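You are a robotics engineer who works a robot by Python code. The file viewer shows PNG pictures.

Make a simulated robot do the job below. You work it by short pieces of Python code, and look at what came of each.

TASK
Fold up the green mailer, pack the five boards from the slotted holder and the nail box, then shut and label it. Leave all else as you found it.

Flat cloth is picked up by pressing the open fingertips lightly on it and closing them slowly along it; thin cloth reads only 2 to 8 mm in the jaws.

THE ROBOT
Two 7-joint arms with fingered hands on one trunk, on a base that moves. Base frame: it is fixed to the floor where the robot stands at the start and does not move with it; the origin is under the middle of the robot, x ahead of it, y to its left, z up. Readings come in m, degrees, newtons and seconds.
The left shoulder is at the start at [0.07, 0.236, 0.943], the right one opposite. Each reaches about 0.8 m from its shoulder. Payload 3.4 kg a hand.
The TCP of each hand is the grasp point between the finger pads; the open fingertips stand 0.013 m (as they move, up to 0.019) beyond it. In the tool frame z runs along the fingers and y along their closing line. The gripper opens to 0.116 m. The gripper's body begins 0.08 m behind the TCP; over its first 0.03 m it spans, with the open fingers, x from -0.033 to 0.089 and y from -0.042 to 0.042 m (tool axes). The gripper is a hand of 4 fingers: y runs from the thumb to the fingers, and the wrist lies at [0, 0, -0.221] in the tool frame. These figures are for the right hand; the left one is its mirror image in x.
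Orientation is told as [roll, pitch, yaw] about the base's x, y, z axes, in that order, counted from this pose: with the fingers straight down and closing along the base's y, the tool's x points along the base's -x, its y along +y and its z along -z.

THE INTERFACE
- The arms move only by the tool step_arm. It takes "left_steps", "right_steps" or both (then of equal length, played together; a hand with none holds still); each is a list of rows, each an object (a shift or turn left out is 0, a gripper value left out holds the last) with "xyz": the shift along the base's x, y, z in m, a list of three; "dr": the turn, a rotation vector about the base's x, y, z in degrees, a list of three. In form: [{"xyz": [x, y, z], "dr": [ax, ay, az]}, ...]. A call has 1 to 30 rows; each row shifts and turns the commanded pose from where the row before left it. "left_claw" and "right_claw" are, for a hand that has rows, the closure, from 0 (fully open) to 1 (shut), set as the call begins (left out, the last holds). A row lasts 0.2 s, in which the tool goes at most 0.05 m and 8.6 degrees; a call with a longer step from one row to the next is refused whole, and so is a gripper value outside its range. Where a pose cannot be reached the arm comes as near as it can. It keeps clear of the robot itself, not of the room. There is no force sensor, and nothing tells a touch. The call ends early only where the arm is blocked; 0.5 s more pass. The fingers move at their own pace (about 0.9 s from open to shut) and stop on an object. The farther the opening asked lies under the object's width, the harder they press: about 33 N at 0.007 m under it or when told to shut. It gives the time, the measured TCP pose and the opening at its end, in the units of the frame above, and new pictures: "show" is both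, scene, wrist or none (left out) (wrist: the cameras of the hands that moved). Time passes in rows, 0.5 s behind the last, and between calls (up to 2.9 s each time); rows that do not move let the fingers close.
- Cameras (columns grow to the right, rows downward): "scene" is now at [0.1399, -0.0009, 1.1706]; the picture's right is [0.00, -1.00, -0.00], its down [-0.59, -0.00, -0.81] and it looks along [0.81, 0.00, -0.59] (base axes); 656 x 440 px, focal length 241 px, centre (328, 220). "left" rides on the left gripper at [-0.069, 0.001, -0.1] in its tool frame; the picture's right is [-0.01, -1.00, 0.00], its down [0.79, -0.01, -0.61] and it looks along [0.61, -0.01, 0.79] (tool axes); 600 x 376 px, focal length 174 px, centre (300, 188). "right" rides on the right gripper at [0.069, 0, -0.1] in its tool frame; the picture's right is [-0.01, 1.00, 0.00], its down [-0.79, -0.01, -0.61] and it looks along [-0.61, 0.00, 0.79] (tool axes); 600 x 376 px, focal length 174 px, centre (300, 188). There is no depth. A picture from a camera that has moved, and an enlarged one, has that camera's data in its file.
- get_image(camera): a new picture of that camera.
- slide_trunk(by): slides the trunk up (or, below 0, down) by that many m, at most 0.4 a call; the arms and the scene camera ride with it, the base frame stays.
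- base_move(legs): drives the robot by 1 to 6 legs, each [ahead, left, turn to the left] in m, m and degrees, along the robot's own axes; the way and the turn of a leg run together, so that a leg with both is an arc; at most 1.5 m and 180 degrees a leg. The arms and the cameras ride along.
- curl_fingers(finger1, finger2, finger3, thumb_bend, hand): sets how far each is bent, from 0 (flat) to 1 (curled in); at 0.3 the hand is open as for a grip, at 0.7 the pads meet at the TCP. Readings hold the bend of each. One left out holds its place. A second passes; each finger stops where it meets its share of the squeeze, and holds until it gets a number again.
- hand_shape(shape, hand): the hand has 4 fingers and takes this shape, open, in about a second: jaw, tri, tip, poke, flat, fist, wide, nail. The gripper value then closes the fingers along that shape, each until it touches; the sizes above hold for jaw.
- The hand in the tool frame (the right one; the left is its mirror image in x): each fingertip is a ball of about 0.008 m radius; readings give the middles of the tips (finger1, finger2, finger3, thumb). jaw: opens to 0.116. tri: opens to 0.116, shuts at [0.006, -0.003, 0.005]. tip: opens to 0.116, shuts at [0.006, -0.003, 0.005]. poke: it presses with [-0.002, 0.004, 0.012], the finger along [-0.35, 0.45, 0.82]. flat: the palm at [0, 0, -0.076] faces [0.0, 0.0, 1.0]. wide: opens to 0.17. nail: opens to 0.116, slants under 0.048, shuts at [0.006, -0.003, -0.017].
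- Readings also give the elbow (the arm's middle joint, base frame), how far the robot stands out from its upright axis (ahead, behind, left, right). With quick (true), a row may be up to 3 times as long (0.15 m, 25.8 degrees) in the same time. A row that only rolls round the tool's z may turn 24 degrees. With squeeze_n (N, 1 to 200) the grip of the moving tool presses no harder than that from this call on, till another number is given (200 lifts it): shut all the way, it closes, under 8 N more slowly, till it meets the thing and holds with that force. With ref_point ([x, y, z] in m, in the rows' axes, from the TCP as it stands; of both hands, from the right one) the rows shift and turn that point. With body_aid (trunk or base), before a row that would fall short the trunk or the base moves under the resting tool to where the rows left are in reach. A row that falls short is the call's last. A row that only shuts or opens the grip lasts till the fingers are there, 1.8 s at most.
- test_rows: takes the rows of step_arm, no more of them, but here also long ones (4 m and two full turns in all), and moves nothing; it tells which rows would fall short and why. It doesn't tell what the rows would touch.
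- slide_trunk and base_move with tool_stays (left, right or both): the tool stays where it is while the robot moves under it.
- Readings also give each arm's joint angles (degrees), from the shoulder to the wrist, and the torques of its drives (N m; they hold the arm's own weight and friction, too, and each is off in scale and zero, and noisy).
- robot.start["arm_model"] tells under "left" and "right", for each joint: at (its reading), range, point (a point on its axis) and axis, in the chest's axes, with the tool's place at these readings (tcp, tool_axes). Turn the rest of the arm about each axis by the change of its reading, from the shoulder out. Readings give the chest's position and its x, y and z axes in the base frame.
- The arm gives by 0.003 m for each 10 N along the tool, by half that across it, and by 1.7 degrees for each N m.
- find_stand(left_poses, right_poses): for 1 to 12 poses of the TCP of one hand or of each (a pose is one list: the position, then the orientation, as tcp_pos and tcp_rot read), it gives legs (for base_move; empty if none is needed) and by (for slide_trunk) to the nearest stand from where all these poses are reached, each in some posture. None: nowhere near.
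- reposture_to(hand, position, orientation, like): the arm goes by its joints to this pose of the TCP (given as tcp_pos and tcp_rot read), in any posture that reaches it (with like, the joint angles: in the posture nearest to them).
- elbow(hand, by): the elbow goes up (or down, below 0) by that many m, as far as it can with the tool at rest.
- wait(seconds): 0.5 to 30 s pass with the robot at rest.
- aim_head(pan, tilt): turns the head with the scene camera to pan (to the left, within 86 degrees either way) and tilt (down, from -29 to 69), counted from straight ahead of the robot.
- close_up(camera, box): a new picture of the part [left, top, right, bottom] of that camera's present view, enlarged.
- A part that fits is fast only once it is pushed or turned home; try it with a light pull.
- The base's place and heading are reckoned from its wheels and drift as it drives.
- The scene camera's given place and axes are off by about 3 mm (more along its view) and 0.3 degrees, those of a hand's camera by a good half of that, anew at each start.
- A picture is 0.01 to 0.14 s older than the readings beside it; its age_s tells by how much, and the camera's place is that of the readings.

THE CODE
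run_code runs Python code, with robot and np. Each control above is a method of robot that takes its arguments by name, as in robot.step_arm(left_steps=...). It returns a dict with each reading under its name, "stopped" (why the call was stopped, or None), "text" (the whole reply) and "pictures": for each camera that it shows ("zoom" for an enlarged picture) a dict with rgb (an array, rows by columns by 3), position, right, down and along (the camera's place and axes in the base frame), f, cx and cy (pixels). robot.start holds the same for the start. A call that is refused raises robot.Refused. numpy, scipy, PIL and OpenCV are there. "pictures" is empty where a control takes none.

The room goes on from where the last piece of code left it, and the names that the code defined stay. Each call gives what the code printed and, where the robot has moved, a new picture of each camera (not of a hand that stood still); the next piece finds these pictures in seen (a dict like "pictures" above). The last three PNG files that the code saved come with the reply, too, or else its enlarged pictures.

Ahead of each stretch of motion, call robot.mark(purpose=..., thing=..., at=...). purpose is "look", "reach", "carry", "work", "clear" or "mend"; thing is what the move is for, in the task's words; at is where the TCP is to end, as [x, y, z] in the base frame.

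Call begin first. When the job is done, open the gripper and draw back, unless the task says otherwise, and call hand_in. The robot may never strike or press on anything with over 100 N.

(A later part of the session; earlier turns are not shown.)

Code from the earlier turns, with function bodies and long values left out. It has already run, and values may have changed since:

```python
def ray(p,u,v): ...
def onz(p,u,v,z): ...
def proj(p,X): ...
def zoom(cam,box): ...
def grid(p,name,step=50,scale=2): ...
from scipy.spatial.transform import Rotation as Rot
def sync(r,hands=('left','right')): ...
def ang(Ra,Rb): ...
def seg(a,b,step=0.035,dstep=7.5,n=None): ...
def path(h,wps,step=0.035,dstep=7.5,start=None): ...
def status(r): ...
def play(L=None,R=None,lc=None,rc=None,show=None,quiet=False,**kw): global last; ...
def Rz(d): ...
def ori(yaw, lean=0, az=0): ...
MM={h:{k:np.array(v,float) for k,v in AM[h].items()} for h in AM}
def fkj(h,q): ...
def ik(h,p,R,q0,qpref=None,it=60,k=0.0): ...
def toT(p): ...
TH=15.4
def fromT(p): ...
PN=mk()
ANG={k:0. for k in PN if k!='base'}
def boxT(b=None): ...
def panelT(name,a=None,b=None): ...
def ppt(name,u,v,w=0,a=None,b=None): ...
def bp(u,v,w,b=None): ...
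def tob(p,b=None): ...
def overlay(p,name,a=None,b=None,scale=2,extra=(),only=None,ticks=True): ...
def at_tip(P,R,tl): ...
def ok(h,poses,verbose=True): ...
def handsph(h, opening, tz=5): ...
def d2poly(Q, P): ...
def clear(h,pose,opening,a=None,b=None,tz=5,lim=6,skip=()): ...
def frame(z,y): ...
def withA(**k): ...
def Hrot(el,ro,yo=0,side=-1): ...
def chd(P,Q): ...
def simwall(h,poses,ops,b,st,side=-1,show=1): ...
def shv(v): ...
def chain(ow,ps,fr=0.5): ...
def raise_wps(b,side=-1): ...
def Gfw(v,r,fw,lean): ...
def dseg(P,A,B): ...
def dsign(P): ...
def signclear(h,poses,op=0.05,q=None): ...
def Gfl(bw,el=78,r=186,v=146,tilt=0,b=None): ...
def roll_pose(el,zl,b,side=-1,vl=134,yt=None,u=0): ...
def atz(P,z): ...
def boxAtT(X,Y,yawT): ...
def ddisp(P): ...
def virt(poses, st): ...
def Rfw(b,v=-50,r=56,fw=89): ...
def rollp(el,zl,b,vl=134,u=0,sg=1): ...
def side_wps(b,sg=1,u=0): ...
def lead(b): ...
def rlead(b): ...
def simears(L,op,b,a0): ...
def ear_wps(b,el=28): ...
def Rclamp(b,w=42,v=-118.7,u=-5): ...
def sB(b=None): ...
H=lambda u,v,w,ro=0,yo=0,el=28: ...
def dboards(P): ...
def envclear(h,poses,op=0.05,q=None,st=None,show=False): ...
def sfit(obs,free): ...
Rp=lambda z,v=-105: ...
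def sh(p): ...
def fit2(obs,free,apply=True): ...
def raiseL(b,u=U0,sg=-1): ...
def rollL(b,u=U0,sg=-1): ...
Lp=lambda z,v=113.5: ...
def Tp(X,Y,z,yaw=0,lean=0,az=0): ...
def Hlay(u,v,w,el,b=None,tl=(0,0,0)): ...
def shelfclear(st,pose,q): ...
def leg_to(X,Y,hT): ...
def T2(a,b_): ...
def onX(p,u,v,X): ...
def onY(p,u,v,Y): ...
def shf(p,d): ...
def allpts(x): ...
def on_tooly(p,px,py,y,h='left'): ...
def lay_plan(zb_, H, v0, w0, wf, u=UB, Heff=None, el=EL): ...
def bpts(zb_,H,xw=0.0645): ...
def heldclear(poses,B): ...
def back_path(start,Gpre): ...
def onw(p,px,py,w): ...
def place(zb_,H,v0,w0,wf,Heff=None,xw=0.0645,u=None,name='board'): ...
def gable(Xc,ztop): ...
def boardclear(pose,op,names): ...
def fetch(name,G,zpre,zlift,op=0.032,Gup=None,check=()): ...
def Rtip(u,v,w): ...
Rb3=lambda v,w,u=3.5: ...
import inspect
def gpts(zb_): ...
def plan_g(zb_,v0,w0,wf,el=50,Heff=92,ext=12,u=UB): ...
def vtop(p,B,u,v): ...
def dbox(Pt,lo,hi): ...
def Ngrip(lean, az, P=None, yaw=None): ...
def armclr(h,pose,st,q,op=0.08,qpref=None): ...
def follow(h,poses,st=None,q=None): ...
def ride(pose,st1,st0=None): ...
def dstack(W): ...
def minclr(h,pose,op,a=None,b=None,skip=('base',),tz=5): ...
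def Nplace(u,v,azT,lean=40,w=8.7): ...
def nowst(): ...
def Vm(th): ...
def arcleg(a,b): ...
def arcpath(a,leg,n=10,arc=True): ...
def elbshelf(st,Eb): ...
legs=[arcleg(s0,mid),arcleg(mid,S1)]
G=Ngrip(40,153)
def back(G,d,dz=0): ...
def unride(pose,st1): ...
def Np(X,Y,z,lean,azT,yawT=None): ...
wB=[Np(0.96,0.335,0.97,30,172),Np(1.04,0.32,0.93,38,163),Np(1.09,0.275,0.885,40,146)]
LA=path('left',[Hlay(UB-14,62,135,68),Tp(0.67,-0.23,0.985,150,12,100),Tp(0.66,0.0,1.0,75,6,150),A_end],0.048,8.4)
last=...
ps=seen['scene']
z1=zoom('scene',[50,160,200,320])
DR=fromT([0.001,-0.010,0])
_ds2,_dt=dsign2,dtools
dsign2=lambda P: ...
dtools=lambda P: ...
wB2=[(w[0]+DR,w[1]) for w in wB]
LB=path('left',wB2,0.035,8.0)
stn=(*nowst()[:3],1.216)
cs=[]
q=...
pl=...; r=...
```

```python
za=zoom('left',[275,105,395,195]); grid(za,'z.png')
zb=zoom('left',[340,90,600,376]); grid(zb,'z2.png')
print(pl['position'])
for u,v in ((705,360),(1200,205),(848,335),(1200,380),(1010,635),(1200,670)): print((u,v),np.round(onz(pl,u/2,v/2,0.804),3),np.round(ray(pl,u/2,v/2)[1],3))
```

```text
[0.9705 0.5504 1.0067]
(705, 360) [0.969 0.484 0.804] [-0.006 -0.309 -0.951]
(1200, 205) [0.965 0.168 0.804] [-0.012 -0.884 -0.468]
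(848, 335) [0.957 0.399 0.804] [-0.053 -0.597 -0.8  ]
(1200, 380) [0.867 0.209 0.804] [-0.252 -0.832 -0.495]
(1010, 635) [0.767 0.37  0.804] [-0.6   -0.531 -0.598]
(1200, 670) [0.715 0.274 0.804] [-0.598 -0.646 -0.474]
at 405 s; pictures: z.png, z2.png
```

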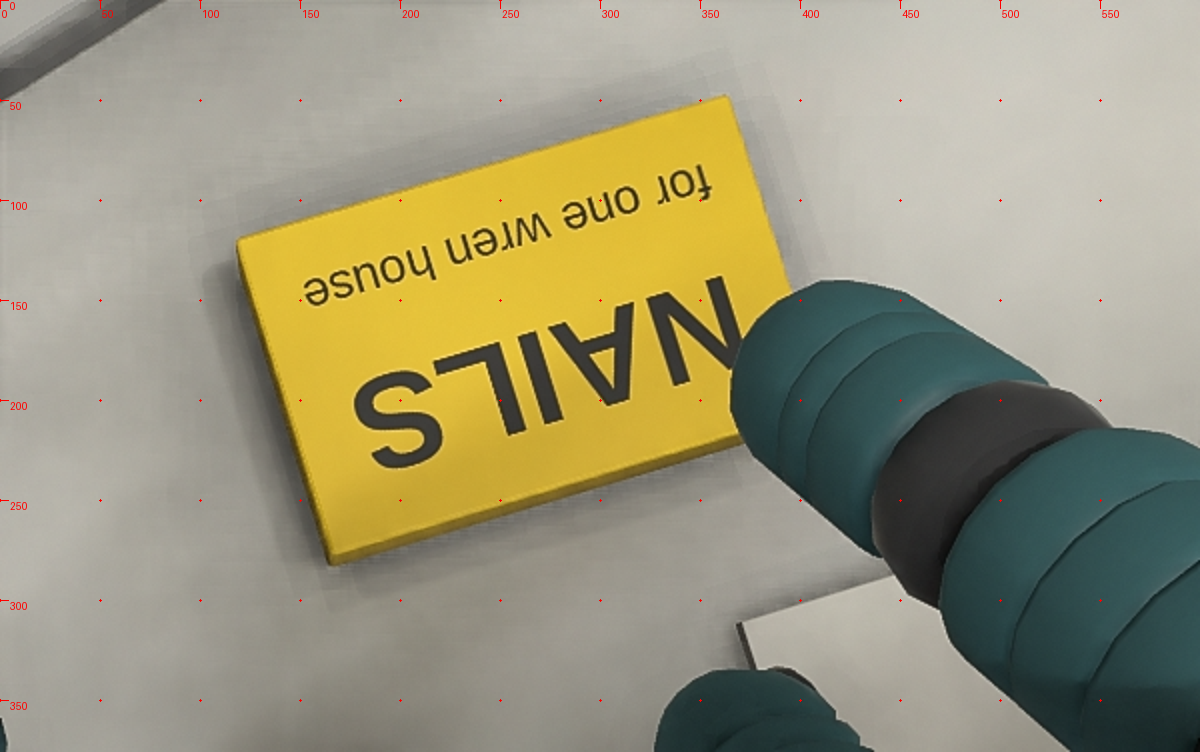

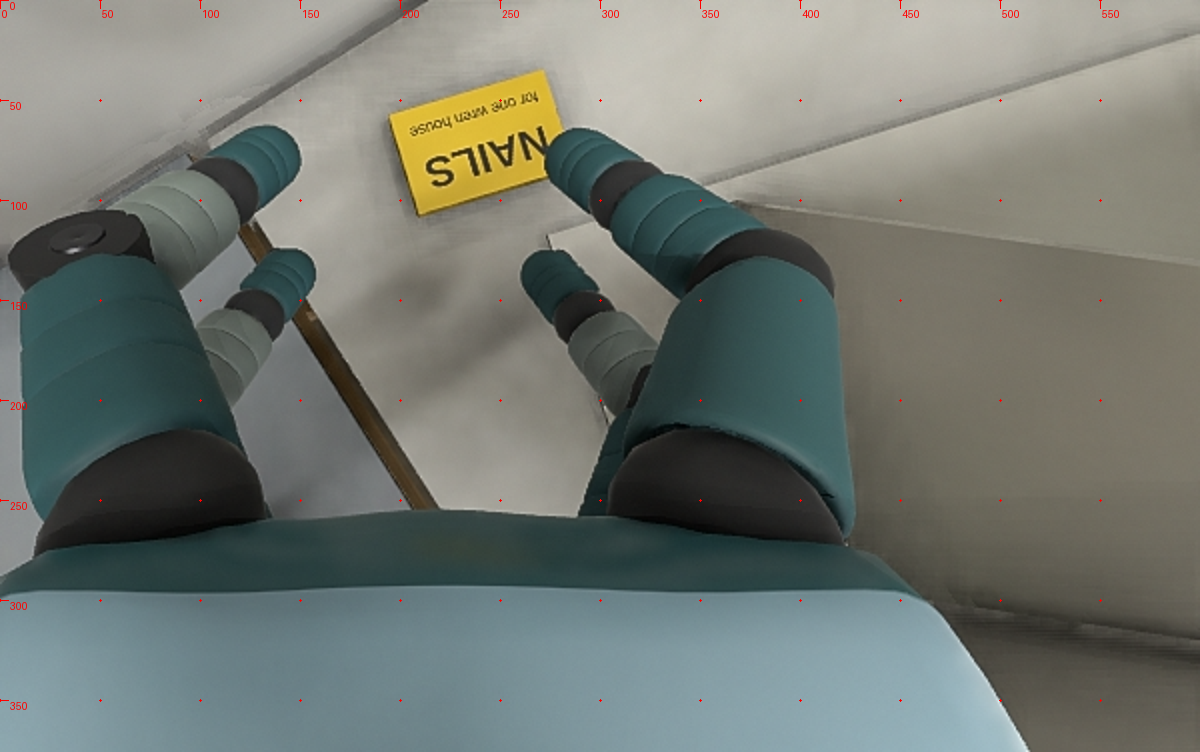

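```python
C=np.array([onz(za,u/2,v/2,0.8128) for u,v in ((237,240),(727,95),(330,556))]); print(np.round(C,4))
e1=C[1]-C[0]; e2=C[2]-C[0]; print(np.linalg.norm(e1),np.linalg.norm(e2),np.degrees(np.arctan2(e1[1],e1[0])),np.degrees(np.arctan2(e2[1],e2[0])))
NBc=C[0]+e1/2+e2/2; print(NBc)
print('bottom FL',onz(za,331/2,566/2,0.8005))
for az in (153,158,162,166):
    Gx=Ngrip(40,az,P=np.r_[NBc[:2],0.809]); print(az,armclr('left',Gx,stn,last['left_joint angles'],op=0.084)[:4])
    S,N=handsph('left',0.084); W=Gx[0]+S[:,:3]@Gx[1].T; d=dsign2(W)-S[:,3]; print('   ',N[d.argmin()],'table',[(N[i],round((W[i,2]-S[i,3]-0.8005)*1000,1)) for i in np.argsort(W[:,2]-S[:,3])[:3]])
```

```text
[[1.0408 0.5361 0.8128]
 [1.0393 0.4661 0.8128]
 [0.9958 0.5376 0.8128]]
0.07003560164566487 0.04499489625770349 -91.21663651777892 178.1681063658641
[1.0175 0.5019 0.8128]
bottom FL [0.996  0.5371 0.8005]
153 (array([  70.9644,   56.9524, -106.2194,   55.771 ,  -44.8206,   23.5935,
       -139.1423]), np.float64(8.011147876710898e-07), array([0.019, 0.051]), np.float64(0.537222140999182))
    wrist table [('f2tip', np.float64(0.5)), ('f3tip', np.float64(0.5)), ('f3mid', np.float64(5.8))]
158 (array([  73.9487,   57.5756, -110.9576,   59.5887,  -52.3396,   18.736 ,
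       -125.6843]), np.float64(2.921594869351224e-06), array([0.008, 0.058]), np.float64(0.5296723723042613))
    wrist table [('f2tip', np.float64(0.5)), ('f3tip', np.float64(0.5)), ('f3mid', np.float64(5.8))]
162 (array([  77.2605,   57.4409, -116.2474,   62.1863,  -60.3791,   15.2329,
       -112.094 ]), np.float64(6.979945996447955e-06), array([-0.   ,  0.065]), np.float64(0.5242051645653434))
    wrist table [('f2tip', np.float64(0.5)), ('f3tip', np.float64(0.5)), ('f3mid', np.float64(5.8))]
166 (array([  81.8025,   56.4275, -123.7227,   64.4159,  -70.4689,   11.9315,
        -95.1221]), np.float64(2.545711962940864e-06), array([-0.009,  0.072]), np.float64(0.5192937491848669))
    wrist table [('f2tip', np.float64(0.5)), ('f3tip', np.float64(0.5)), ('f3mid', np.float64(5.8))]
at 405 s; pictures: none, as the robot has not moved
```

```python
NLEAN,NAZ=43,156.5
G=Ngrip(NLEAN,NAZ,P=np.r_[NBc[:2],0.8087])
pre=(G[0]+np.array([-0.005,0.004,0.022]),G[1])
L=path('left',[pre+(0.018,),G+(0.008,)]); q=last['left_joint angles']; cs=[]
for p in L:
    q,e,c,d,E,Wr=armclr('left',p,stn,q,op=0.091); cs.append(c); print(np.round(toT(p[0]),3),'e%.3f'%e,c,np.round(q))
if np.min(cs)>0.012 and ok('left',L):
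    robot.mark(purpose='reach',thing='nail box',at=[float(x) for x in G[0]])
    r=play(L=L,lc=1-0.091/0.116,show='wrist'); pl=r['pictures']['left']; grid(pl,'l.png')
    print(r['left_fingertips'],[np.round(np.array(r['left_tcp_pos'])+G[1]@t,4) for t in r['left_fingertips']])
```

```text
[1.098 0.252 0.876] e0.000 [0.04  0.039] [  87.   72. -119.   76.  -66.   19. -113.]
[1.105 0.239 0.866] e0.000 [0.036 0.043] [  83.   69. -117.   73.  -60.   18. -118.]
[1.112 0.225 0.857] e0.000 [0.029 0.048] [  79.   66. -113.   69.  -56.   18. -124.]
[1.119 0.212 0.847] e0.000 [0.019 0.05 ] [  75.   63. -109.   65.  -52.   18. -129.]
[1.12 0.21 0.84] e0.000 [0.018 0.049] [  73.   62. -108.   64.  -50.   18. -131.]
[1.121 0.209 0.833] e0.000 [0.016 0.049] [  71.   60. -106.   62.  -49.   18. -133.]
[1.122 0.207 0.825] e0.000 [0.015 0.05 ] [  69.   59. -105.   60.  -47.   18. -135.]
t 407.4 stopped None
left [1.028  0.4985 0.826 ] [-0.4, -43.0, -23.1] err mm [0.9 0.8 0.7] deg 0.3 open 0.0905 elb [0.6279, 0.5675, 1.1514] q [68.4, 60.5, -103.3, 60.8, -47.6, 17.8, -135.2]
right [ 0.732  -0.3244  1.0707] [6.8, 4.0, 51.5] err mm [-0.4 -0.9  1.5] deg 0.2 open 0.1176 elb [0.4589, -0.3602, 1.2395] q [102.4, 70.0, -92.7, 90.3, -83.0, 106.1, 51.0]
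chest [0.3515, 0.1458, 1.2155]
[[-0.0192, 0.0535, 0.0049], [0.0196, 0.0536, 0.0054], [0.0194, -0.0532, 0.0055], [-0.0184, -0.0527, 0.0049]] [array([1.0653, 0.5406, 0.8355]), array([1.0396, 0.5519, 0.8087]), array([0.9972, 0.4539, 0.8087]), array([1.0224, 0.4435, 0.835 ])]
at 407 s; pictures: scene, left, l.png
```

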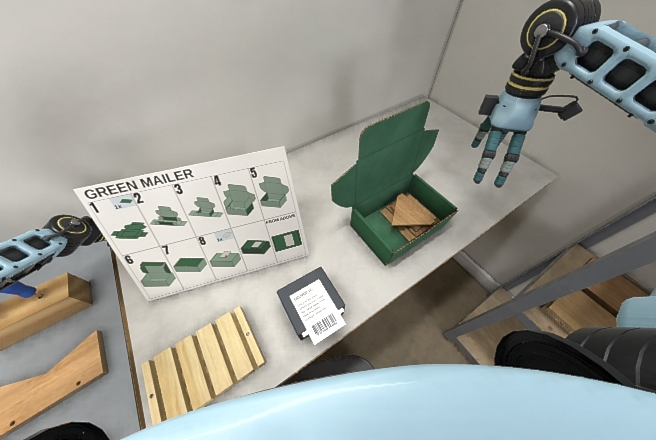

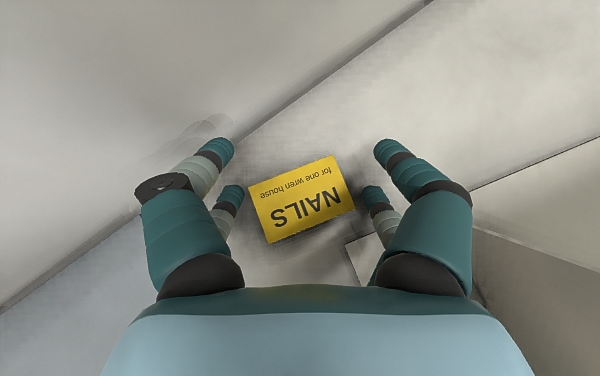

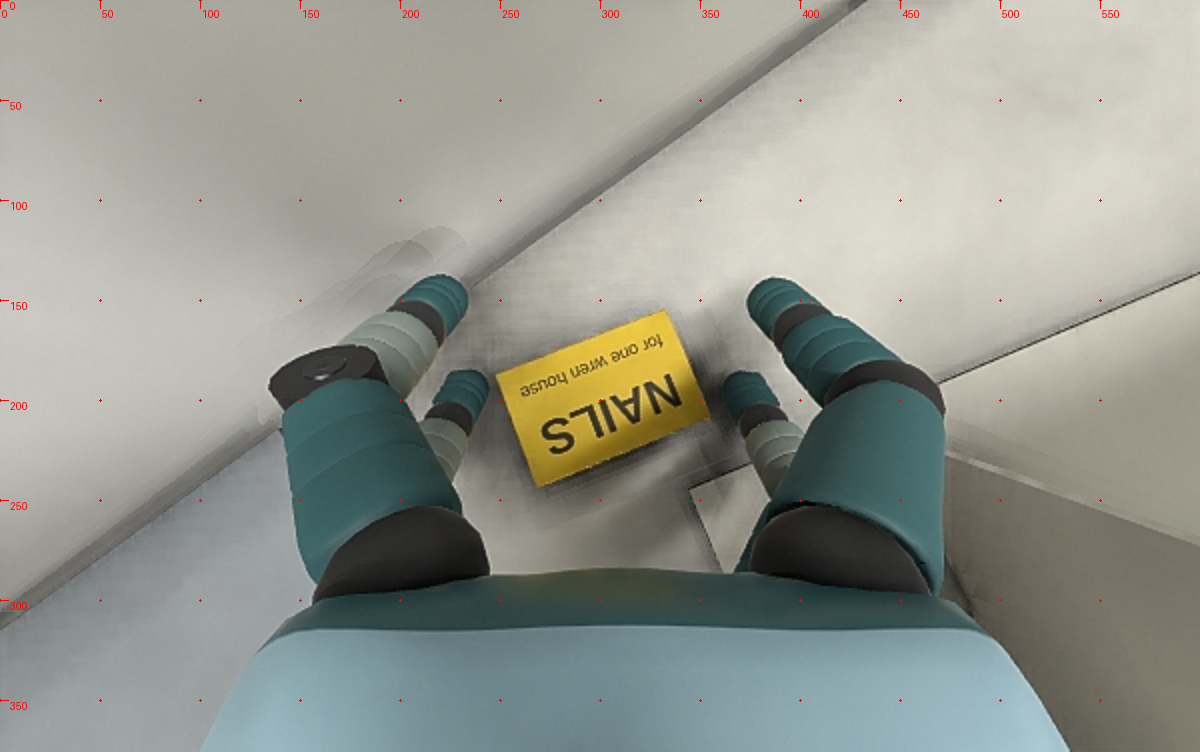

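```python
C=np.array([onz(pl,u/2,v/2,0.8128) for u,v in ((497,374),(665,310),(710,417),(538,487))]); c=C.mean(0); print(np.round(C,4),c)
tl=np.array(r['left_tcp_pos'])+G[1]@np.array([0.0195,0,0.0054]); fw=np.array([-np.cos(np.radians(NAZ)),-np.sin(np.radians(NAZ)),0])
off=(c-tl)@fw; print('centre ahead of the pinch by',off, 'side',(c-tl)@G[1][:,1])
print('tips in picture',[np.round(proj(pl,np.array(r['left_tcp_pos'])+G[1]@np.array(t))*2) for t in r['left_fingertips']])
```

```text
[[1.0409 0.5364 0.8128]
 [1.0389 0.4669 0.8128]
 [0.9943 0.4681 0.8128]
 [0.9958 0.5377 0.8128]] [1.0175 0.5023 0.8128]
centre ahead of the pinch by -0.0005820730344719511 side -0.0007535638875701035
tips in picture [array([437., 302.]), array([464., 393.]), array([736., 396.]), array([765., 309.])]
at 407 s; pictures: none, as the robot has not moved
```

```python
G=(G[0]-fw*0.0015,G[1])
r=play(L=[G,G,G],lc=1-0.058/0.116,quiet=True); print(r['left_opening'],r['left_fingertips'],r['left_bend'])
robot.mark(purpose='carry',thing='nail box',at=[float(x) for x in bp(10,58,25)])
ft=np.array(r['left_fingertips'])
if ft[1,1]-ft[2,1]>0.08:
    L=path('left',[(G[0]+np.array([-0.002,0.002,0.012]),G[1],0.008),(G[0]+np.array([-0.012,0.014,0.032]),G[1],0.02)])
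    r=play(L=L,show='wrist',quiet=True); print(r['left_fingertips']); pl=r['pictures']['left']; grid(pl,'l.png')
```

```text
0.048 [[-0.0186, 0.0155, 0.0003], [0.0186, 0.0438, 0.0046], [0.0187, -0.0419, 0.005], [-0.0188, -0.025, 0.003]] [0.67, 0.45, 0.47, 0.56]
[[-0.019, 0.0369, 0.0051], [0.0185, 0.0414, 0.0046], [0.0187, -0.0419, 0.005], [-0.0194, -0.0369, 0.005]]
at 410 s; pictures: scene, left, l.png
```

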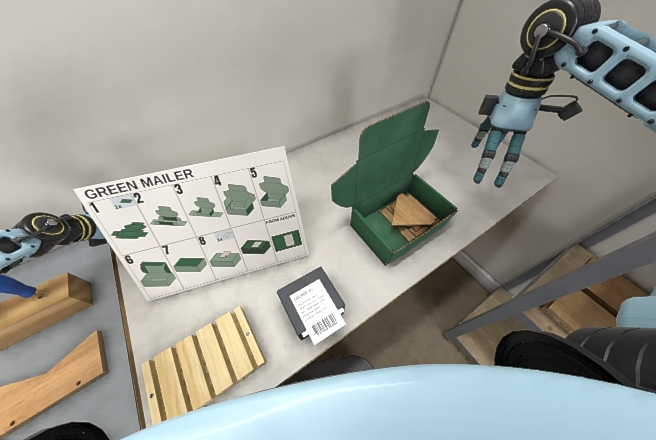

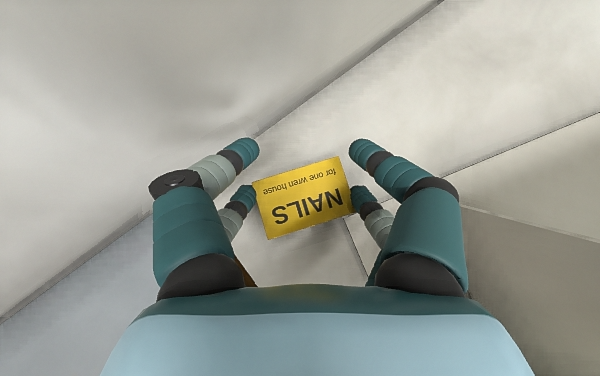

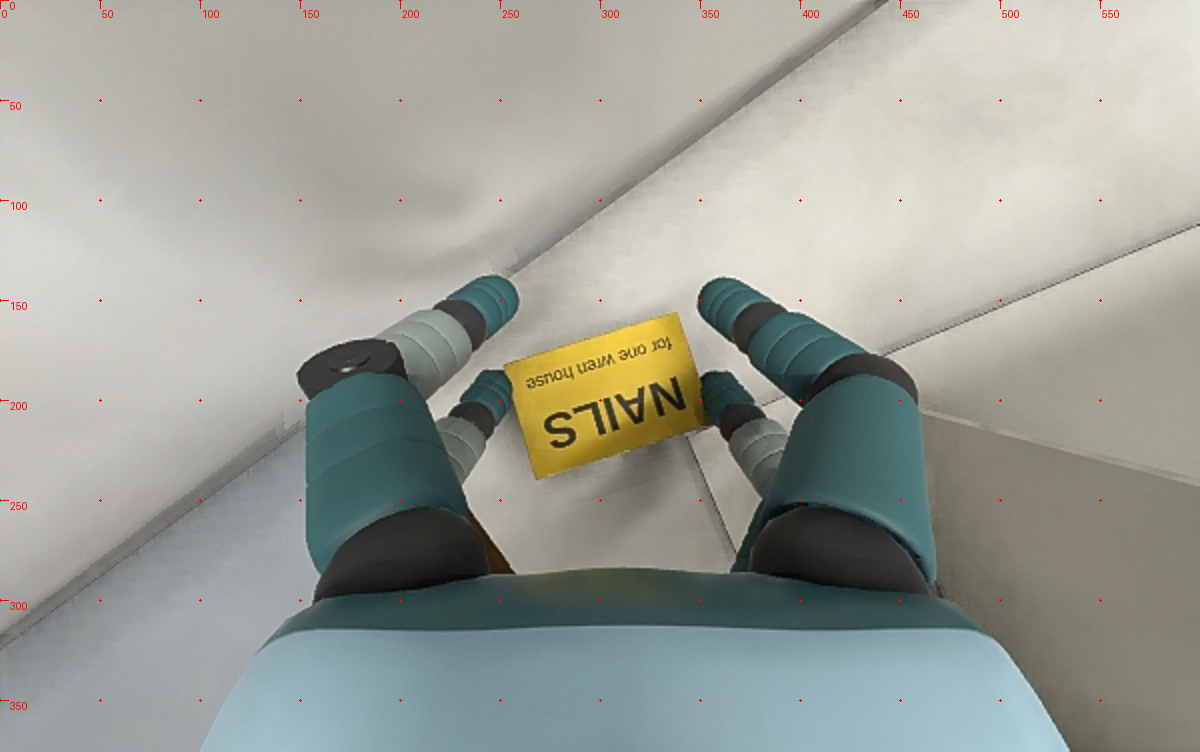

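```python
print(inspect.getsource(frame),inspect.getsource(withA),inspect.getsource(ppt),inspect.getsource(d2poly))
def Alid(beta,fl=0,tuck=0,flR=None):
    a=dict(ANG); a['lid']=180-a['bw']-beta; a['flL']=fl; a['flR']=fl if flR is None else flR; a['tuck']=tuck; return a
def Fl(sg,a,s,d,el,cam=1,b=None,off=0):
    # pinch of a side flap at (s,d); el: 0 from the free edge, 90 from the lid's far end; cam=+1: camera on the outer/lower side
    nm='flL' if sg>0 else 'flR'; Rw,tw=panelT(nm,a,b); e=np.radians(el)
    z=-(np.sin(e)*np.array([1,0,0.])+np.cos(e)*np.array([0,sg,0.])); out=-np.cos(e)*np.array([1,0,0.])+np.sin(e)*np.array([0,sg,0.])
    x=out*cam*(-1 if sg>0 else 1); y=np.cross(z,x); R=Rw@np.c_[x,y,z]
    return at_tip(Rw@np.array([(162+s)/1000,sg*(110+d)/1000,-0.0015+off/1000])+tw,R,(0,0,0.005))
b0=180-ANG['bw']-ANG['lid']; print(b0)
for el in (30,36,42,48):
    for s,d in ((92,55),(98,55),(104,55),(98,50),(104,58)):
        row=[]
        for cam in (1,-1):
            bm=[be for be in range(70,30,-1) if minclr('left',Fl(1,Alid(be,92),s,d,el,cam),0.003,Alid(be,92),skip=('flL','tuck'))[0]>3]
            tm=0
            for t in range(0,120,3):
                if minclr('left',Fl(1,Alid(50,92),s,d,el,cam),0.003,Alid(50,92,t),skip=[k for k in PN if k!='tuck'])[0]<2: break
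                tm=t
            row.append((cam,min(bm) if bm else None,tm))
        print(el,s,d,row)
```

```text
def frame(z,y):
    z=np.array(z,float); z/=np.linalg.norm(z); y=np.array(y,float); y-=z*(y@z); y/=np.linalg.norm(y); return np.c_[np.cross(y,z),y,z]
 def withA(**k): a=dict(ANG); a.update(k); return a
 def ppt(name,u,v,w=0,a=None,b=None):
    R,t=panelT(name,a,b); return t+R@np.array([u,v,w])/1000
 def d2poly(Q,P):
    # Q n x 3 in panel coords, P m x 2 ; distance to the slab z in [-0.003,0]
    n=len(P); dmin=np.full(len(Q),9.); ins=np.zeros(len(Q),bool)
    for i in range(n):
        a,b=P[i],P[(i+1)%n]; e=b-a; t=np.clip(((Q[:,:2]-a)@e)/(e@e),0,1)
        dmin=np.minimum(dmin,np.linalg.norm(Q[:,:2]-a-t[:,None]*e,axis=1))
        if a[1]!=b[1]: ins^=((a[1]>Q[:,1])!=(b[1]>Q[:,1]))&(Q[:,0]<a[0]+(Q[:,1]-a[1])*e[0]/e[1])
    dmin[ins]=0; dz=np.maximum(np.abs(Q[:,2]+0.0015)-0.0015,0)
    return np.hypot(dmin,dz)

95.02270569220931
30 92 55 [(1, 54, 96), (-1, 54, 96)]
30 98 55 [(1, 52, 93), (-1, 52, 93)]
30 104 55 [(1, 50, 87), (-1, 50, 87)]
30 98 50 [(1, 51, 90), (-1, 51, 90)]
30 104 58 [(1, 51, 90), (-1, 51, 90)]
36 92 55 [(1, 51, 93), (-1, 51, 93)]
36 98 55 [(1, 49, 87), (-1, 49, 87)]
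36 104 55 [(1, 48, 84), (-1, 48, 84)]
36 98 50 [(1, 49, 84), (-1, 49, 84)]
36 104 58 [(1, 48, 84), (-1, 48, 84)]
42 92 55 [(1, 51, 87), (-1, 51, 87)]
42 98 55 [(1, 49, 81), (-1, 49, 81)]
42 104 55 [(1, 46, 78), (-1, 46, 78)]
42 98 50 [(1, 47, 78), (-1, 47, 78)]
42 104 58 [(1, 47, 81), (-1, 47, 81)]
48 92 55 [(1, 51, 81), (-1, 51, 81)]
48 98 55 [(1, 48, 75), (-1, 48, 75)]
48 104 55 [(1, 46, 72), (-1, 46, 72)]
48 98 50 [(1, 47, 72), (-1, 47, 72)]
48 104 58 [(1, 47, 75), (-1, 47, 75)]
at 410 s; pictures: none, as the robot has not moved
```

```python
def seqs(camL=1,elL=36,elR=85):
    st=[(95,f) for f in np.linspace(0,93,8)]+[(be,93) for be in np.linspace(88,49,6)]
    Ls=[Fl(1,Alid(be,f),100,55,elL,camL) for be,f in st]; Rs=[Fl(-1,Alid(be,f),108,44,elR,1) for be,f in st]
    return Ls,Rs
def evalstand(h,poses,st,q):
    c=np.r_[fromT([st[0],st[1],0])[:2],st[3]]; C=Rz(TH+st[2]); out=[]; q=np.array(q,float); lo,hi=MM[h]['range'].T
    for p in poses:
        q,e,pts=ik(h,C.T@(p[0]-c),C.T@p[1],q); E=toT(c+C@pts[3]); Sx=toT(c+C@pts[1]); W=toT(p[0]-p[1][:,2]*0.221)
        P=np.vstack([np.linspace(Sx,E,8),np.linspace(E,W,8)]); rr=np.r_[np.linspace(0.07,0.06,7),0.075,np.linspace(0.075,0.055,8)]
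        d=(np.hypot(np.maximum(P[:,0]-0.324,0),np.maximum(P[:,1]+0.658,0))-rr).min()
        out.append(np.r_[e,d,np.minimum(q-lo,hi-q).min(),q,E])
    return np.array(out)
def dense(ps,step=0.05,ds=12):
    out=[ps[0]]
    for a,b in zip(ps[:-1],ps[1:]): out+=seg(a,b,step,ds)
    return out
qL0=[95,30,-105,90,-90,70,30]; qR0=[103,70,-94,90,-83,106,50]
for st in ((0.30,-0.30,0,1.215),(0.32,-0.33,-6,1.215),(0.30,-0.30,0,1.32),(0.33,-0.33,0,1.36),(0.33,-0.36,0,1.40),(0.26,-0.22,0,1.3),(0.30,-0.36,12,1.3)):
    Ls,Rs=seqs(); o=evalstand('right',Rs,st,qR0); print(st,'R err %.3f shelf %.3f lim %.0f'%(o[:,0].max(),o[:,1].min(),o[:,2].min()),np.round(o[-1,3:10]),np.round(o[-1,10:],2))
    for cam in (1,-1):
        Ls,Rs=seqs(cam); o=evalstand('left',Ls,st,qL0 if cam==1 else [95,30,-105,90,-90,70,-140]); print('    L cam',cam,'err %.3f lim %.0f'%(o[:,0].max(),o[:,2].min()),np.round(o[0,3:10]),np.round(o[-1,3:10]),np.round(o[-1,10:],2))
Ls,Rs=seqs(); print([np.round(toT(p[0]-p[1][:,2]*0.221),2) for p in (Ls[0],Ls[7],Ls[-1],Rs[0],Rs[7],Rs[-1])])
```

```text
(0.3, -0.3, 0, 1.215) R err 0.109 shelf -0.003 lim 1 [  27.   82.  -65.  143. -163.   72.  171.] [ 0.41 -0.8   1.16]
    L cam 1 err 0.428 lim 1 [ 75.  48. -86.  90. -49.  55.  24.] [  74.    7. -145.  134. -163.  114.  171.] [ 0.62 -0.05  1.12]
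    L cam -1 err 0.095 lim 1 [  74.   48.  -86.   90.  -50.   55. -155.] [  79.  -22. -146.  104. -161.  114.   68.] [ 0.61 -0.18  1.14]
(0.32, -0.33, -6, 1.215) R err 0.095 shelf -0.004 lim 1 [  42.   64.  -81.  143. -163.   83.  171.] [ 0.44 -0.81  1.11]
    L cam 1 err 0.449 lim 1 [ 75.  66. -89. 102. -46.  52.  21.] [  72.   13. -146.  143. -163.  114.  171.] [ 0.66 -0.08  1.11]
    L cam -1 err 0.142 lim 1 [  75.   66.  -89.  102.  -46.   52. -159.] [  82.  -22. -146.  111. -137.  114.   91.] [ 0.64 -0.24  1.16]
(0.3, -0.3, 0, 1.32) R err 0.165 shelf -0.017 lim 1 [  -2.   67.  -52.  141. -163.   67.  171.] [ 0.38 -0.78  1.19]
    L cam 1 err 0.419 lim 1 [ 63.  42. -87.  78. -49.  51.  11.] [  61.    3. -146.  112. -163.  114.  171.] [ 0.6  -0.07  1.17]
    L cam -1 err 0.099 lim 1 [  63.   42.  -86.   78.  -49.   51. -169.] [  57.  -22. -146.   77. -163.  114.   67.] [ 0.56 -0.18  1.17]
(0.33, -0.33, 0, 1.36) R err 0.224 shelf 0.010 lim 1 [  -1.   62.  -63.  141. -163.   71.  171.] [ 0.41 -0.79  1.21]
    L cam 1 err 0.010 lim 1 [ 58.  47. -88.  81. -47.  49.   4.] [  33.    2. -132.   70.  -44. -114.   44.] [ 0.53 -0.11  1.12]
    L cam -1 err 0.133 lim 1 [  48.   46.  -74.   81.  -58.   54. -171.] [  48.  -22. -146.   73. -163.  114.   71.] [ 0.57 -0.21  1.18]
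(0.33, -0.36, 0, 1.4) R err 0.243 shelf 0.016 lim 1 [   6.   55.  -74.  134. -163.   71.  171.] [ 0.43 -0.8   1.22]
    L cam 1 err 0.000 lim 1 [ 54.  45. -88.  72. -43.  52.  -6.] [  33.   -4. -145.   59.  -29. -114.   58.] [ 0.53 -0.16  1.16]
    L cam -1 err 0.119 lim 1 [  30.   37.  -45.   72.  -76.   68. -171.] [ -21.   -4.  -34.   59. -146.  -66. -124.] [ 0.32 -0.16  1.14]
(0.26, -0.22, 0, 1.3) R err 0.086 shelf -0.042 lim 1 [  20.   85.  -66.  134. -163.   47.  171.] [ 0.36 -0.72  1.26]
    L cam 1 err 0.353 lim 1 [ 66.  25. -84.  64. -53.  53.  17.] [  60.  -10. -139.   91. -163.  110.  171.] [ 0.55 -0.05  1.15]
    L cam -1 err 0.129 lim 1 [  66.   25.  -84.   64.  -53.   53. -163.] [  55.  -22. -146.   63. -163.  112.   57.] [ 0.52 -0.1   1.14]
(0.3, -0.36, 12, 1.3) R err 0.214 shelf 0.034 lim 1 [ -20.   67.  -41.  143. -163.   80.  171.] [ 0.45 -0.82  1.18]
    L cam 1 err 0.426 lim 1 [ 67.  27. -86.  61. -48.  65.   5.] [  71.    9. -146.  126. -163.  108.  171.] [ 0.56 -0.04  1.19]
    L cam -1 err 0.110 lim 1 [  61.   26.  -74.   61.  -58.   69. -171.] [  66.  -22. -146.   88. -163.  114.   70.] [ 0.55 -0.18  1.18]
[array([ 0.81, -0.06,  1.12]), array([ 0.57, -0.31,  1.14]), array([ 0.45, -0.31,  0.91]), array([ 0.82, -0.58,  1.22]), array([ 0.75, -0.52,  1.22]), array([ 0.52, -0.52,  1.1 ])]
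at 410 s; pictures: none, as the robot has not moved
```

```python
import time,itertools
t0=time.time(); res=[]
LsA,Rs=seqs(1); LsB,_=seqs(-1)
for X in (0.08,0.14,0.20,0.26):
  for Y in (-0.26,-0.18,-0.10,-0.02):
    for hd in (-30,-15,0,15):
      for z in (1.05,1.2):
        st=(X,Y,hd,z)
        o=evalstand('right',Rs,st,qR0)
        if o[:,0].max()>0.003: continue
        for nm,Lq,q_ in (('A',LsA,qL0),('B',LsB,[95,30,-105,90,-90,70,-140])):
            l=evalstand('left',Lq,st,q_)
            res.append((st,nm,round(o[:,1].min(),3),round(o[:,2].min()),round(l[:,0].max(),3),round(l[:,2].min())))
        if time.time()-t0>100: break
print(time.time()-t0,len(res))
for x in sorted(res,key=lambda x:(x[4]>0.003,-x[2]))[:30]: print(x)
```

```text
80.74511218070984 22
((0.26, -0.02, 15, 1.2), 'A', np.float64(0.085), 1, np.float64(0.742), 1)
((0.26, -0.02, 15, 1.2), 'B', np.float64(0.085), 1, np.float64(0.708), 1)
((0.26, -0.1, 15, 1.2), 'A', np.float64(0.007), 1, np.float64(0.208), 1)
((0.26, -0.1, 15, 1.2), 'B', np.float64(0.007), 1, np.float64(0.703), 1)
((0.2, -0.1, 15, 1.2), 'A', np.float64(-0.001), 15, np.float64(0.818), 1)
((0.2, -0.1, 15, 1.2), 'B', np.float64(-0.001), 15, np.float64(0.67), 1)
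((0.26, -0.1, 0, 1.2), 'A', np.float64(-0.026), 11, np.float64(0.293), 1)
((0.26, -0.1, 0, 1.2), 'B', np.float64(-0.026), 11, np.float64(0.236), 1)
((0.26, -0.1, 0, 1.05), 'A', np.float64(-0.027), 1, np.float64(0.207), 1)
((0.26, -0.1, 0, 1.05), 'B', np.float64(-0.027), 1, np.float64(0.134), 1)
((0.26, -0.26, -15, 1.2), 'A', np.float64(-0.057), 1, np.float64(0.44), 1)
((0.26, -0.26, -15, 1.2), 'B', np.float64(-0.057), 1, np.float64(0.081), 1)
((0.14, -0.26, 15, 1.2), 'A', np.float64(-0.067), 2, np.float64(0.779), 1)
((0.14, -0.26, 15, 1.2), 'B', np.float64(-0.067), 2, np.float64(0.575), 1)
((0.2, -0.18, 0, 1.2), 'A', np.float64(-0.075), 13, np.float64(0.289), 1)
((0.2, -0.18, 0, 1.2), 'B', np.float64(-0.075), 13, np.float64(0.106), 1)
((0.2, -0.18, 15, 1.2), 'A', np.float64(-0.075), 4, np.float64(0.68), 1)
((0.2, -0.18, 15, 1.2), 'B', np.float64(-0.075), 4, np.float64(0.645), 1)
((0.26, -0.18, -15, 1.2), 'A', np.float64(-0.075), 12, np.float64(0.354), 1)
((0.26, -0.18, -15, 1.2), 'B', np.float64(-0.075), 12, np.float64(0.063), 1)
((0.26, -0.18, 0, 1.2), 'A', np.float64(-0.075), 1, np.float64(0.297), 1)
((0.26, -0.18, 0, 1.2), 'B', np.float64(-0.075), 1, np.float64(0.113), 1)
at 410 s; pictures: none, as the robot has not moved
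```

```python
for el,s,d in ((90,106,48),(96,106,50),(102,104,70),(108,104,72),(112,104,74)):
    out=[]
    for be,f in ((95,0),(95,45),(95,93),(70,93),(55,93),(47,93),(42,93)):
        a=Alid(be,f); out.append(minclr('left',Fl(1,a,s,d,el),0.003,a,skip=('flL',)))
    P=Fl(1,Alid(47,93),s,d,el); print(el,s,d,out,np.round(toT(P[0]-P[1][:,2]*0.221),3))
def iks(h,p,R,q0,w=1.0):
    lo,hi=MM[h]['range'].T; q=np.array(q0,float)
    for it in range(14):
        P,Rr,pts,J=fkj(h,q); e=np.r_[p-P,0.25*Rot.from_matrix(R@Rr.T).as_rotvec()]
        Ji=J.T@np.linalg.inv(J@J.T+1e-4*np.eye(6)); dq=np.degrees(Ji@e)
        if it<8:
            g=np.maximum(0,25-(q-lo))-np.maximum(0,25-(hi-q)); dq+=0.25*w*(np.eye(7)-Ji@J)@g
        m=np.abs(dq).max()
        if m>20: dq*=20/m
        q=np.clip(q+dq,lo+1,hi-1)
    P,Rr,pts,J=fkj(h,q); return q,np.linalg.norm(np.r_[p-P,0.25*Rot.from_matrix(R@Rr.T).as_rotvec()]),pts
def evalstand(h,poses,st,q):
    c=np.r_[fromT([st[0],st[1],0])[:2],st[3]]; C=Rz(TH+st[2]); out=[]; q=np.array(q,float); lo,hi=MM[h]['range'].T
    q=ik(h,C.T@(poses[0][0]-c),C.T@poses[0][1],q,it=25)[0]
    for p in poses:
        q,e,pts=iks(h,C.T@(p[0]-c),C.T@p[1],q); E=toT(c+C@pts[3]); Sx=toT(c+C@pts[1]); W=toT(p[0]-p[1][:,2]*0.221)
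        P=np.vstack([np.linspace(Sx,E,8),np.linspace(E,W,8)]); rr=np.r_[np.linspace(0.07,0.06,7),0.075,np.linspace(0.075,0.055,8)]
        d=(np.hypot(np.maximum(P[:,0]-0.324,0),np.maximum(P[:,1]+0.658,0))-rr).min()
        out.append(np.r_[e,d,np.minimum(q-lo,hi-q).min(),q,E])
    return np.array(out)
stg=[(95,0),(95,30),(95,60),(95,93),(80,93),(65,93),(55,93),(47,93)]
for el,s,d in ((96,106,50),(108,104,72)):
    Ls=[Fl(1,Alid(be,f),s,d,el) for be,f in stg]; Rs=[Fl(-1,Alid(be,f),s,d,el) for be,f in stg]
    for st in ((0.30,-0.30,0,1.215),(0.30,-0.30,0,1.33),(0.26,-0.25,0,1.25),(0.30,-0.36,10,1.3),(0.26,-0.36,15,1.3),(0.33,-0.36,0,1.38),(0.27,-0.40,20,1.3)):
        o=evalstand('right',Rs,st,qR0); l=evalstand('left',Ls,st,qL0)
        print(el,st,'R %.3f sh %.3f'%(o[:,0].max(),o[:,1].min()),np.round(o[-1,3:10]),'| L %.3f'%l[:,0].max(),np.round(l[-1,3:10]))
```

```text
90 106 48 [(2.0, 'tuck:brk'), (2.1, 'tuck:brk'), (0.6, 'tuck:brk'), (0.6, 'tuck:brk'), (0.6, 'tuck:brk'), (0.6, 'tuck:brk'), (0.6, 'tuck:brk')] [ 0.525 -0.299  1.096]
96 106 50 [(-9.1, 'tuck:brk'), (-6.2, 'tuck:brk'), (-1.6, 'tuck:brk'), (-1.6, 'tuck:brk'), (-1.6, 'tuck:brk'), (-1.6, 'tuck:brk'), (-1.6, 'tuck:brk')] [ 0.541 -0.298  1.109]
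102 104 70 [(-1.8, 'tuck:brk'), (-1.0, 'tuck:brk'), (-2.2, 'tuck:brk'), (-2.2, 'tuck:brk'), (-2.2, 'tuck:brk'), (-2.2, 'tuck:brk'), (-7.6, 'roL:thtip')] [ 0.548 -0.298  1.108]
108 104 72 [(-11.0, 'tuck:brk'), (-6.5, 'tuck:brk'), (-3.4, 'tuck:wrist'), (-3.4, 'tuck:wrist'), (-3.4, 'tuck:wrist'), (-3.4, 'tuck:wrist'), (-7.5, 'roL:thtip')] [ 0.567 -0.296  1.117]
112 104 74 [(-11.0, 'tuck:brk'), (-5.4, 'tuck:brk'), (-10.1, 'tuck:wrist'), (-10.1, 'tuck:wrist'), (-10.1, 'tuck:wrist'), (-10.1, 'tuck:wrist'), (-10.1, 'tuck:wrist')] [ 0.58  -0.296  1.122]
96 (0.3, -0.3, 0, 1.215) R 0.073 sh 0.010 [  72.   80. -103.  143. -156.   72.  171.] | L 0.122 [  44.   18.  -80.  127. -163.  110.  171.]
96 (0.3, -0.3, 0, 1.33) R 0.084 sh 0.004 [  21.   69.  -71.  135. -163.   65.  171.] | L 0.107 [  38.   22.  -90.  116. -163.   92.  171.]
96 (0.26, -0.25, 0, 1.25) R 0.006 sh -0.022 [  74.   83. -108.  139. -157.   57.  171.] | L 0.068 [  46.   10.  -82.  110. -163.  101.  171.]
96 (0.3, -0.36, 10, 1.3) R 0.111 sh 0.035 [   3.   67.  -55.  143. -163.   78.  171.] | L 0.059 [  45.   25.  -91.  120. -163.   89.  171.]
96 (0.26, -0.36, 15, 1.3) R 0.090 sh 0.025 [   7.   74.  -56.  142. -163.   73.  171.] | L 0.019 [  51.   17.  -92.  109. -163.   82.  171.]
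96 (0.33, -0.36, 0, 1.38) R 0.155 sh 0.020 [  15.   55.  -76.  131. -163.   72.  171.] | L 0.154 [  30.   36.  -91.  122. -163.   84.  171.]
96 (0.27, -0.4, 20, 1.3) R 0.121 sh 0.037 [ -11.   64.  -40.  143. -163.   82.  171.] | L 0.032 [  53.   21.  -94.  111. -163.   77.  170.]
108 (0.3, -0.3, 0, 1.215) R 0.031 sh 0.019 [  89.   75. -115.  143. -138.   70.  171.] | L 0.138 [ 168.  -22. -138.  127.   -6.   -2.  155.]
108 (0.3, -0.3, 0, 1.33) R 0.011 sh 0.019 [  42.   68.  -89.  131. -160.   64.  171.] | L 0.054 [  34.   20.  -82.  112. -163.   92.  171.]
108 (0.26, -0.25, 0, 1.25) R 0.000 sh -0.010 [  90.   79. -120.  135. -137.   58.  164.] | L 0.210 [ 125.  -21. -138.  106.  -96.   37.  171.]
108 (0.3, -0.36, 10, 1.3) R 0.037 sh 0.039 [  17.   67.  -65.  141. -163.   78.  171.] | L 0.033 [  42.   23.  -85.  117. -160.   90.  170.]
108 (0.26, -0.36, 15, 1.3) R 0.051 sh 0.029 [  30.   74.  -74.  138. -158.   72.  171.] | L 0.726 [  75.   -9.  -99.   62.  -91.   99. -154.]
108 (0.33, -0.36, 0, 1.38) R 0.057 sh 0.023 [  22.   53.  -78.  125. -163.   71.  171.] | L 0.070 [  27.   33.  -85.  117. -163.   82.  171.]
108 (0.27, -0.4, 20, 1.3) R 0.063 sh 0.039 [   3.   66.  -49.  140. -163.   81.  171.] | L 0.083 [  59.   19.  -96.  107. -146.   77.  168.]
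at 410 s; pictures: none, as the robot has not moved
```

```python
def lidax(a,b=None):
    R,t=panelT('lid',a,b); return R,t+R@np.array([0.162,0,0])     # columns: s, v, inner normal ; hinge point
def Lcorner(sg,beta,psi,bdir,sf=100,D=70,phi=98,cam=1,gapF=0,gapB=0,ds=0,rt=7.0,b=None):
    # front tip on the flap's outer face, back tip behind the lid; the upper/inner finger pair leads
    R,h0=lidax(Alid(beta),b); e1,e2,e3=R[:,0],sg*R[:,1],R[:,2]; ps=np.radians(psi); ph=np.radians(phi)
    y=np.cos(ps)*e3+np.sin(ps)*e2; y=y*np.sqrt(1-(ds/D)**2)+e1*ds/D
    nB=-(3+rt+gapB); nF=nB+D*(y@e3); vF=110+((3+rt+gapF)+nF*np.cos(ph))/np.sin(ph)
    F=h0+(sf*e1+vF*e2+nF*e3)/1000; M=F-y*D/2000
    bd=boxT(b)[0]@np.array([bdir[0],sg*bdir[1],bdir[2]]); z=-(bd-y*(bd@y)); z/=np.linalg.norm(z)
    x=np.cross(y,z); outw=1 if x@e2>0 else -1; x=x*outw*cam*(-1 if sg>0 else 1); Rr=np.c_[x,np.cross(z,x),z]
    lead=-0.019 if x@e2>0 else 0.019
    return at_tip(M,Rr,(lead,0,0.005))
def Tk(beta,tau,rho=54,v=94,cam=1,b=None):
    Rw,tw=panelT('tuck',Alid(beta,90,tau),b); z=np.array([0,-1.,0]); x=np.array([-1.,0,0])*cam; R=Rw@np.c_[x,np.cross(z,x),z]
    return at_tip(Rw@np.array([(315+rho)/1000,v/1000,-0.0015])+tw,R,(0.019*cam,0,0.005))
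def Tcorner(beta,tau,D=75,lean=0,v=-25,rt=7.0,gF=0,gB=0,b=None):
    # vertical right hand: front tips on the tuck's outer face, back tips on the lid's outer face
    a=Alid(beta,90,tau); R=boxT(b)[0]@ori(90,lean,180); y=R[:,1]*(-1 if R[:,1]@boxT(b)[0][:,0]>0 else 1)
    R1,t1=panelT('lid',a,b); R2,t2=panelT('tuck',a,b); Bx=boxT(b)
    A=np.array([R1[:,2],R2[:,2],Bx[0][:,1]]); rhs=[R1[:,2]@(t1+y*D/2000)-(3+rt+gB)/1000,R2[:,2]@(t2-y*D/2000)-(3+rt+gF)/1000,Bx[0][:,1]@Bx[1]+v/1000]
    M=np.linalg.solve(A,rhs); info=((R2.T@(M+y*D/2000-t2))[0]*1000-315,(R1.T@(M-y*D/2000-t1))[0]*1000-162)
    Tcorner.info=np.round(info); return at_tip(M,R,(0,0,0.005))
LC=[(95,20,(0.15,0.62,0.77)),(80,26,(0.13,0.62,0.77)),(65,33,(0.1,0.62,0.77)),(53,40,(0.08,0.62,0.77)),(42,45,(0.05,0.62,0.77))]
for be,psi,bd in LC:
    P=Lcorner(1,be,psi,bd); print(be,np.round(tob(P[0])),np.round(toT(P[0]-P[1][:,2]*0.221),2),clear('left',P,0.054,Alid(be,98),lim=8),'| sign',round(armclr('left',P,(0.32,-0.33,-6,1.215),qL0,op=0.054)[2][0],3))
for tau in (0,40,70,80,88):
    P=Tk(42,tau); print(tau,np.round(tob(P[0])),clear('left',P,0.003,Alid(42,90,tau),lim=8,skip=('tuck',)))
for be,tau,ln in ((42,85,0),(40,103,5),(30,104,10),(21,104,12)):
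    P=Tcorner(be,tau,75,ln); print(be,tau,Tcorner.info,np.round(tob(P[0])),np.round(toT(P[0]-P[1][:,2]*0.221),2),clear('right',P,0.059,Alid(be,90,tau),lim=8))
```

```text
95 [ 77. 117. 175.] [ 0.84 -0.16  1.15] lid:f3tip-1,f3mid+2 flL:f2tip-1,f2mid+4 | sign 0.03
80 [ 56. 113. 169.] [ 0.79 -0.16  1.14] lid:f3tip-1,f3mid+3 flL:f2tip-1,f2mid+4 | sign 0.044
65 [ 39. 108. 158.] [ 0.76 -0.16  1.13] lid:f3tip-1,f3mid+3 flL:f2tip-1,f2mid+4 | sign 0.054
53 [ 28. 103. 147.] [ 0.74 -0.17  1.12] lid:f3tip-1,f3mid+4 flL:f2tip-1,f2mid+4 | sign 0.06
42 [ 19.  99. 135.] [ 0.73 -0.17  1.11] lid:f3tip-1,f3mid+5 flL:f2tip-1,f2mid+4 | sign 0.068
0 [-81.  99. 234.] 
40 [-101.   99.  188.] 
70 [-93.  99. 151.] 
80 [-86.  99. 140.] owL:thmid+7,thprox+7 roL:thmid+6,thprox+7 flL:f3mid+4
88 [-80.  99. 133.] feL:thmid+7,thprox+8 owL:thmid+2,thprox+3 roL:thmid+1,thprox+5 iwL:thmid+7 flL:f3mid-3
42 85 [ 41. 111.] [-27. -25. 168.] [ 0.67 -0.43  1.19] lid:f3tip-1,f3mid+5,thtip-1,thmid+5 tuck:f1tip-1,f1mid+5,f2tip-1,f2mid+5
40 103 [ 42. 100.] [-22. -25. 156.] [ 0.66 -0.43  1.18] lid:f3tip-1,f3mid+5,thtip-1,thmid+5 tuck:f1tip-1,f1mid+4,f2tip-1,f2mid+4
30 104 [37. 96.] [-30. -25. 137.] [ 0.63 -0.43  1.16] lid:f3tip-1,f3mid+5,thtip-1,thmid+5 tuck:f1tip-1,f1mid+4,f2tip-1,f2mid+4
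21 104 [29. 93.] [-35. -25. 121.] [ 0.62 -0.43  1.14] lid:f3tip-1,f3mid+6,thtip-1,thmid+6 tuck:f1tip-1,f1mid+3,f2tip-1,f2mid+3
at 410 s; pictures: none, as the robot has not moved
```

```python
def seqL(cT=1):
    s=[Nplace(10,55,258,NLEAN),atz(Nplace(10,55,258,NLEAN),0.97)]
    s2=[Fl(1,Alid(95,f),104,46,78) for f in (0,35,70,100)]+[Lcorner(1,*c) for c in LC]+[Tk(45,t,cam=cT) for t in (0,30,60,82)]
    return dense(s,0.08,25),dense(s2,0.08,25)
def seqR():
    s=[Fl(-1,Alid(95,f),104,46,78) for f in (0,35,70,100)]+[Lcorner(-1,*c) for c in LC]+[Tcorner(*c) for c in ((45,82,75,0),(40,103,75,3),(21,104,75,10))]
    return dense(s,0.08,25)
for cT in (1,-1):
    P=Tk(45,0,cam=cT); print(cT,'camera dir',np.round(Rz(-TH)@-P[1][:,0],2),'angle from corner',ang(P[1],Lcorner(1,*LC[-1])[1]))
print('corner cam dir',np.round(Rz(-TH)@-Lcorner(1,*LC[0])[1][:,0],2),np.round(Rz(-TH)@-Lcorner(1,*LC[-1])[1][:,0],2))
for st in ((0.32,-0.33,-6,1.215),(0.33,-0.35,-4,1.215),(0.33,-0.35,-4,1.30),(0.30,-0.30,0,1.215),(0.31,-0.35,0,1.215),(0.30,-0.32,-4,1.28)):
    o=evalstand('right',seqR(),st,qR0); print(st,'R %.3f sh %.3f lim %.0f'%(o[:,0].max(),o[:,1].min(),o[:,2].min()),'at',o[:,1].argmin(),len(o))
    for cT in (1,-1):
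        a,b=seqL(cT); l1=evalstand('left',a,st,[80,-11,-122,71,-98,98,80]); l=evalstand('left',b,st,qL0)
        print('     nail %.3f lim %.0f'%(l1[:,0].max(),l1[:,2].min()),np.round(l1[0,3:10]),'cT',cT,'L %.3f lim %.0f'%(l[:,0].max(),l[:,2].min()),np.round(l[-1,3:10]))
```

```text
1 camera dir [-0.71 -0.    0.71] angle from corner 166.35186600818886
-1 camera dir [ 0.71  0.   -0.71] angle from corner 53.777707102032586
corner cam dir [ 0.21  0.74 -0.64] [ 0.88  0.34 -0.33]
(0.32, -0.33, -6, 1.215) R 0.000 sh 0.009 lim 8 at 15 21
     nail 0.000 lim 6 [  77.  -17. -122.   63.  -97.  101.   78.] cT 1 L 0.102 lim 1 [  36.   71.  -88.  120. -163.  -38. -171.]
     nail 0.000 lim 6 [  77.  -17. -122.   63.  -97.  101.   78.] cT -1 L 0.062 lim 1 [   8.   68.  -58.  121.  -11.   37. -170.]
(0.33, -0.35, -4, 1.215) R 0.000 sh 0.013 lim 3 at 15 21
     nail 0.000 lim 8 [  78.  -15. -123.   68.  -98.  101.   80.] cT 1 L 0.102 lim 1 [  42.   72.  -95.  120. -163.  -41. -171.]
     nail 0.000 lim 8 [  78.  -15. -123.   68.  -98.  101.   80.] cT -1 L 0.060 lim 1 [  12.   71.  -62.  121.   -9.   40. -171.]
(0.33, -0.35, -4, 1.3) R 0.000 sh 0.015 lim 2 at 15 21
     nail 0.000 lim 3 [  61.  -20. -124.   47. -111.   97.   73.] cT 1 L 0.132 lim 1 [  29.   60.  -89.  100. -163.  -49. -171.]
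     nail 0.000 lim 3 [  61.  -20. -124.   47. -111.   97.   73.] cT -1 L 0.052 lim 1 [ -11.   49.  -37.  103.  -36.   53. -161.]
(0.3, -0.3, 0, 1.215) R 0.000 sh 0.023 lim 12 at 15 21
     nail 0.097 lim 1 [  62.  -22. -106.   34. -125.  107.   60.] cT 1 L 0.076 lim 1 [  51.   56.  -99.  113. -163.  -34. -171.]
     nail 0.097 lim 1 [  62.  -22. -106.   34. -125.  107.   60.] cT -1 L 0.028 lim 1 [   9.   49.  -49.  114.  -41.   41. -142.]
(0.31, -0.35, 0, 1.215) R 0.000 sh 0.012 lim 4 at 15 21
     nail 0.000 lim 2 [  76.  -21. -122.   58. -101.  101.   72.] cT 1 L 0.080 lim 1 [  54.   65. -104.  115. -163.  -42. -171.]
     nail 0.000 lim 2 [  76.  -21. -122.   58. -101.  101.   72.] cT -1 L 0.032 lim 1 [  13.   62.  -57.  115.  -22.   43. -157.]
(0.3, -0.32, -4, 1.28) R 0.000 sh 0.006 lim 10 at 15 21
     nail 0.068 lim 1 [  56.  -22. -114.   28. -122.   99.   61.] cT 1 L 0.110 lim 1 [  37.   57.  -92.  102. -163.  -44. -171.]
     nail 0.068 lim 1 [  56.  -22. -114.   28. -122.   99.   61.] cT -1 L 0.052 lim 1 [  -2.   47.  -42.  103.  -37.   48. -155.]
at 410 s; pictures: none, as the robot has not moved
```

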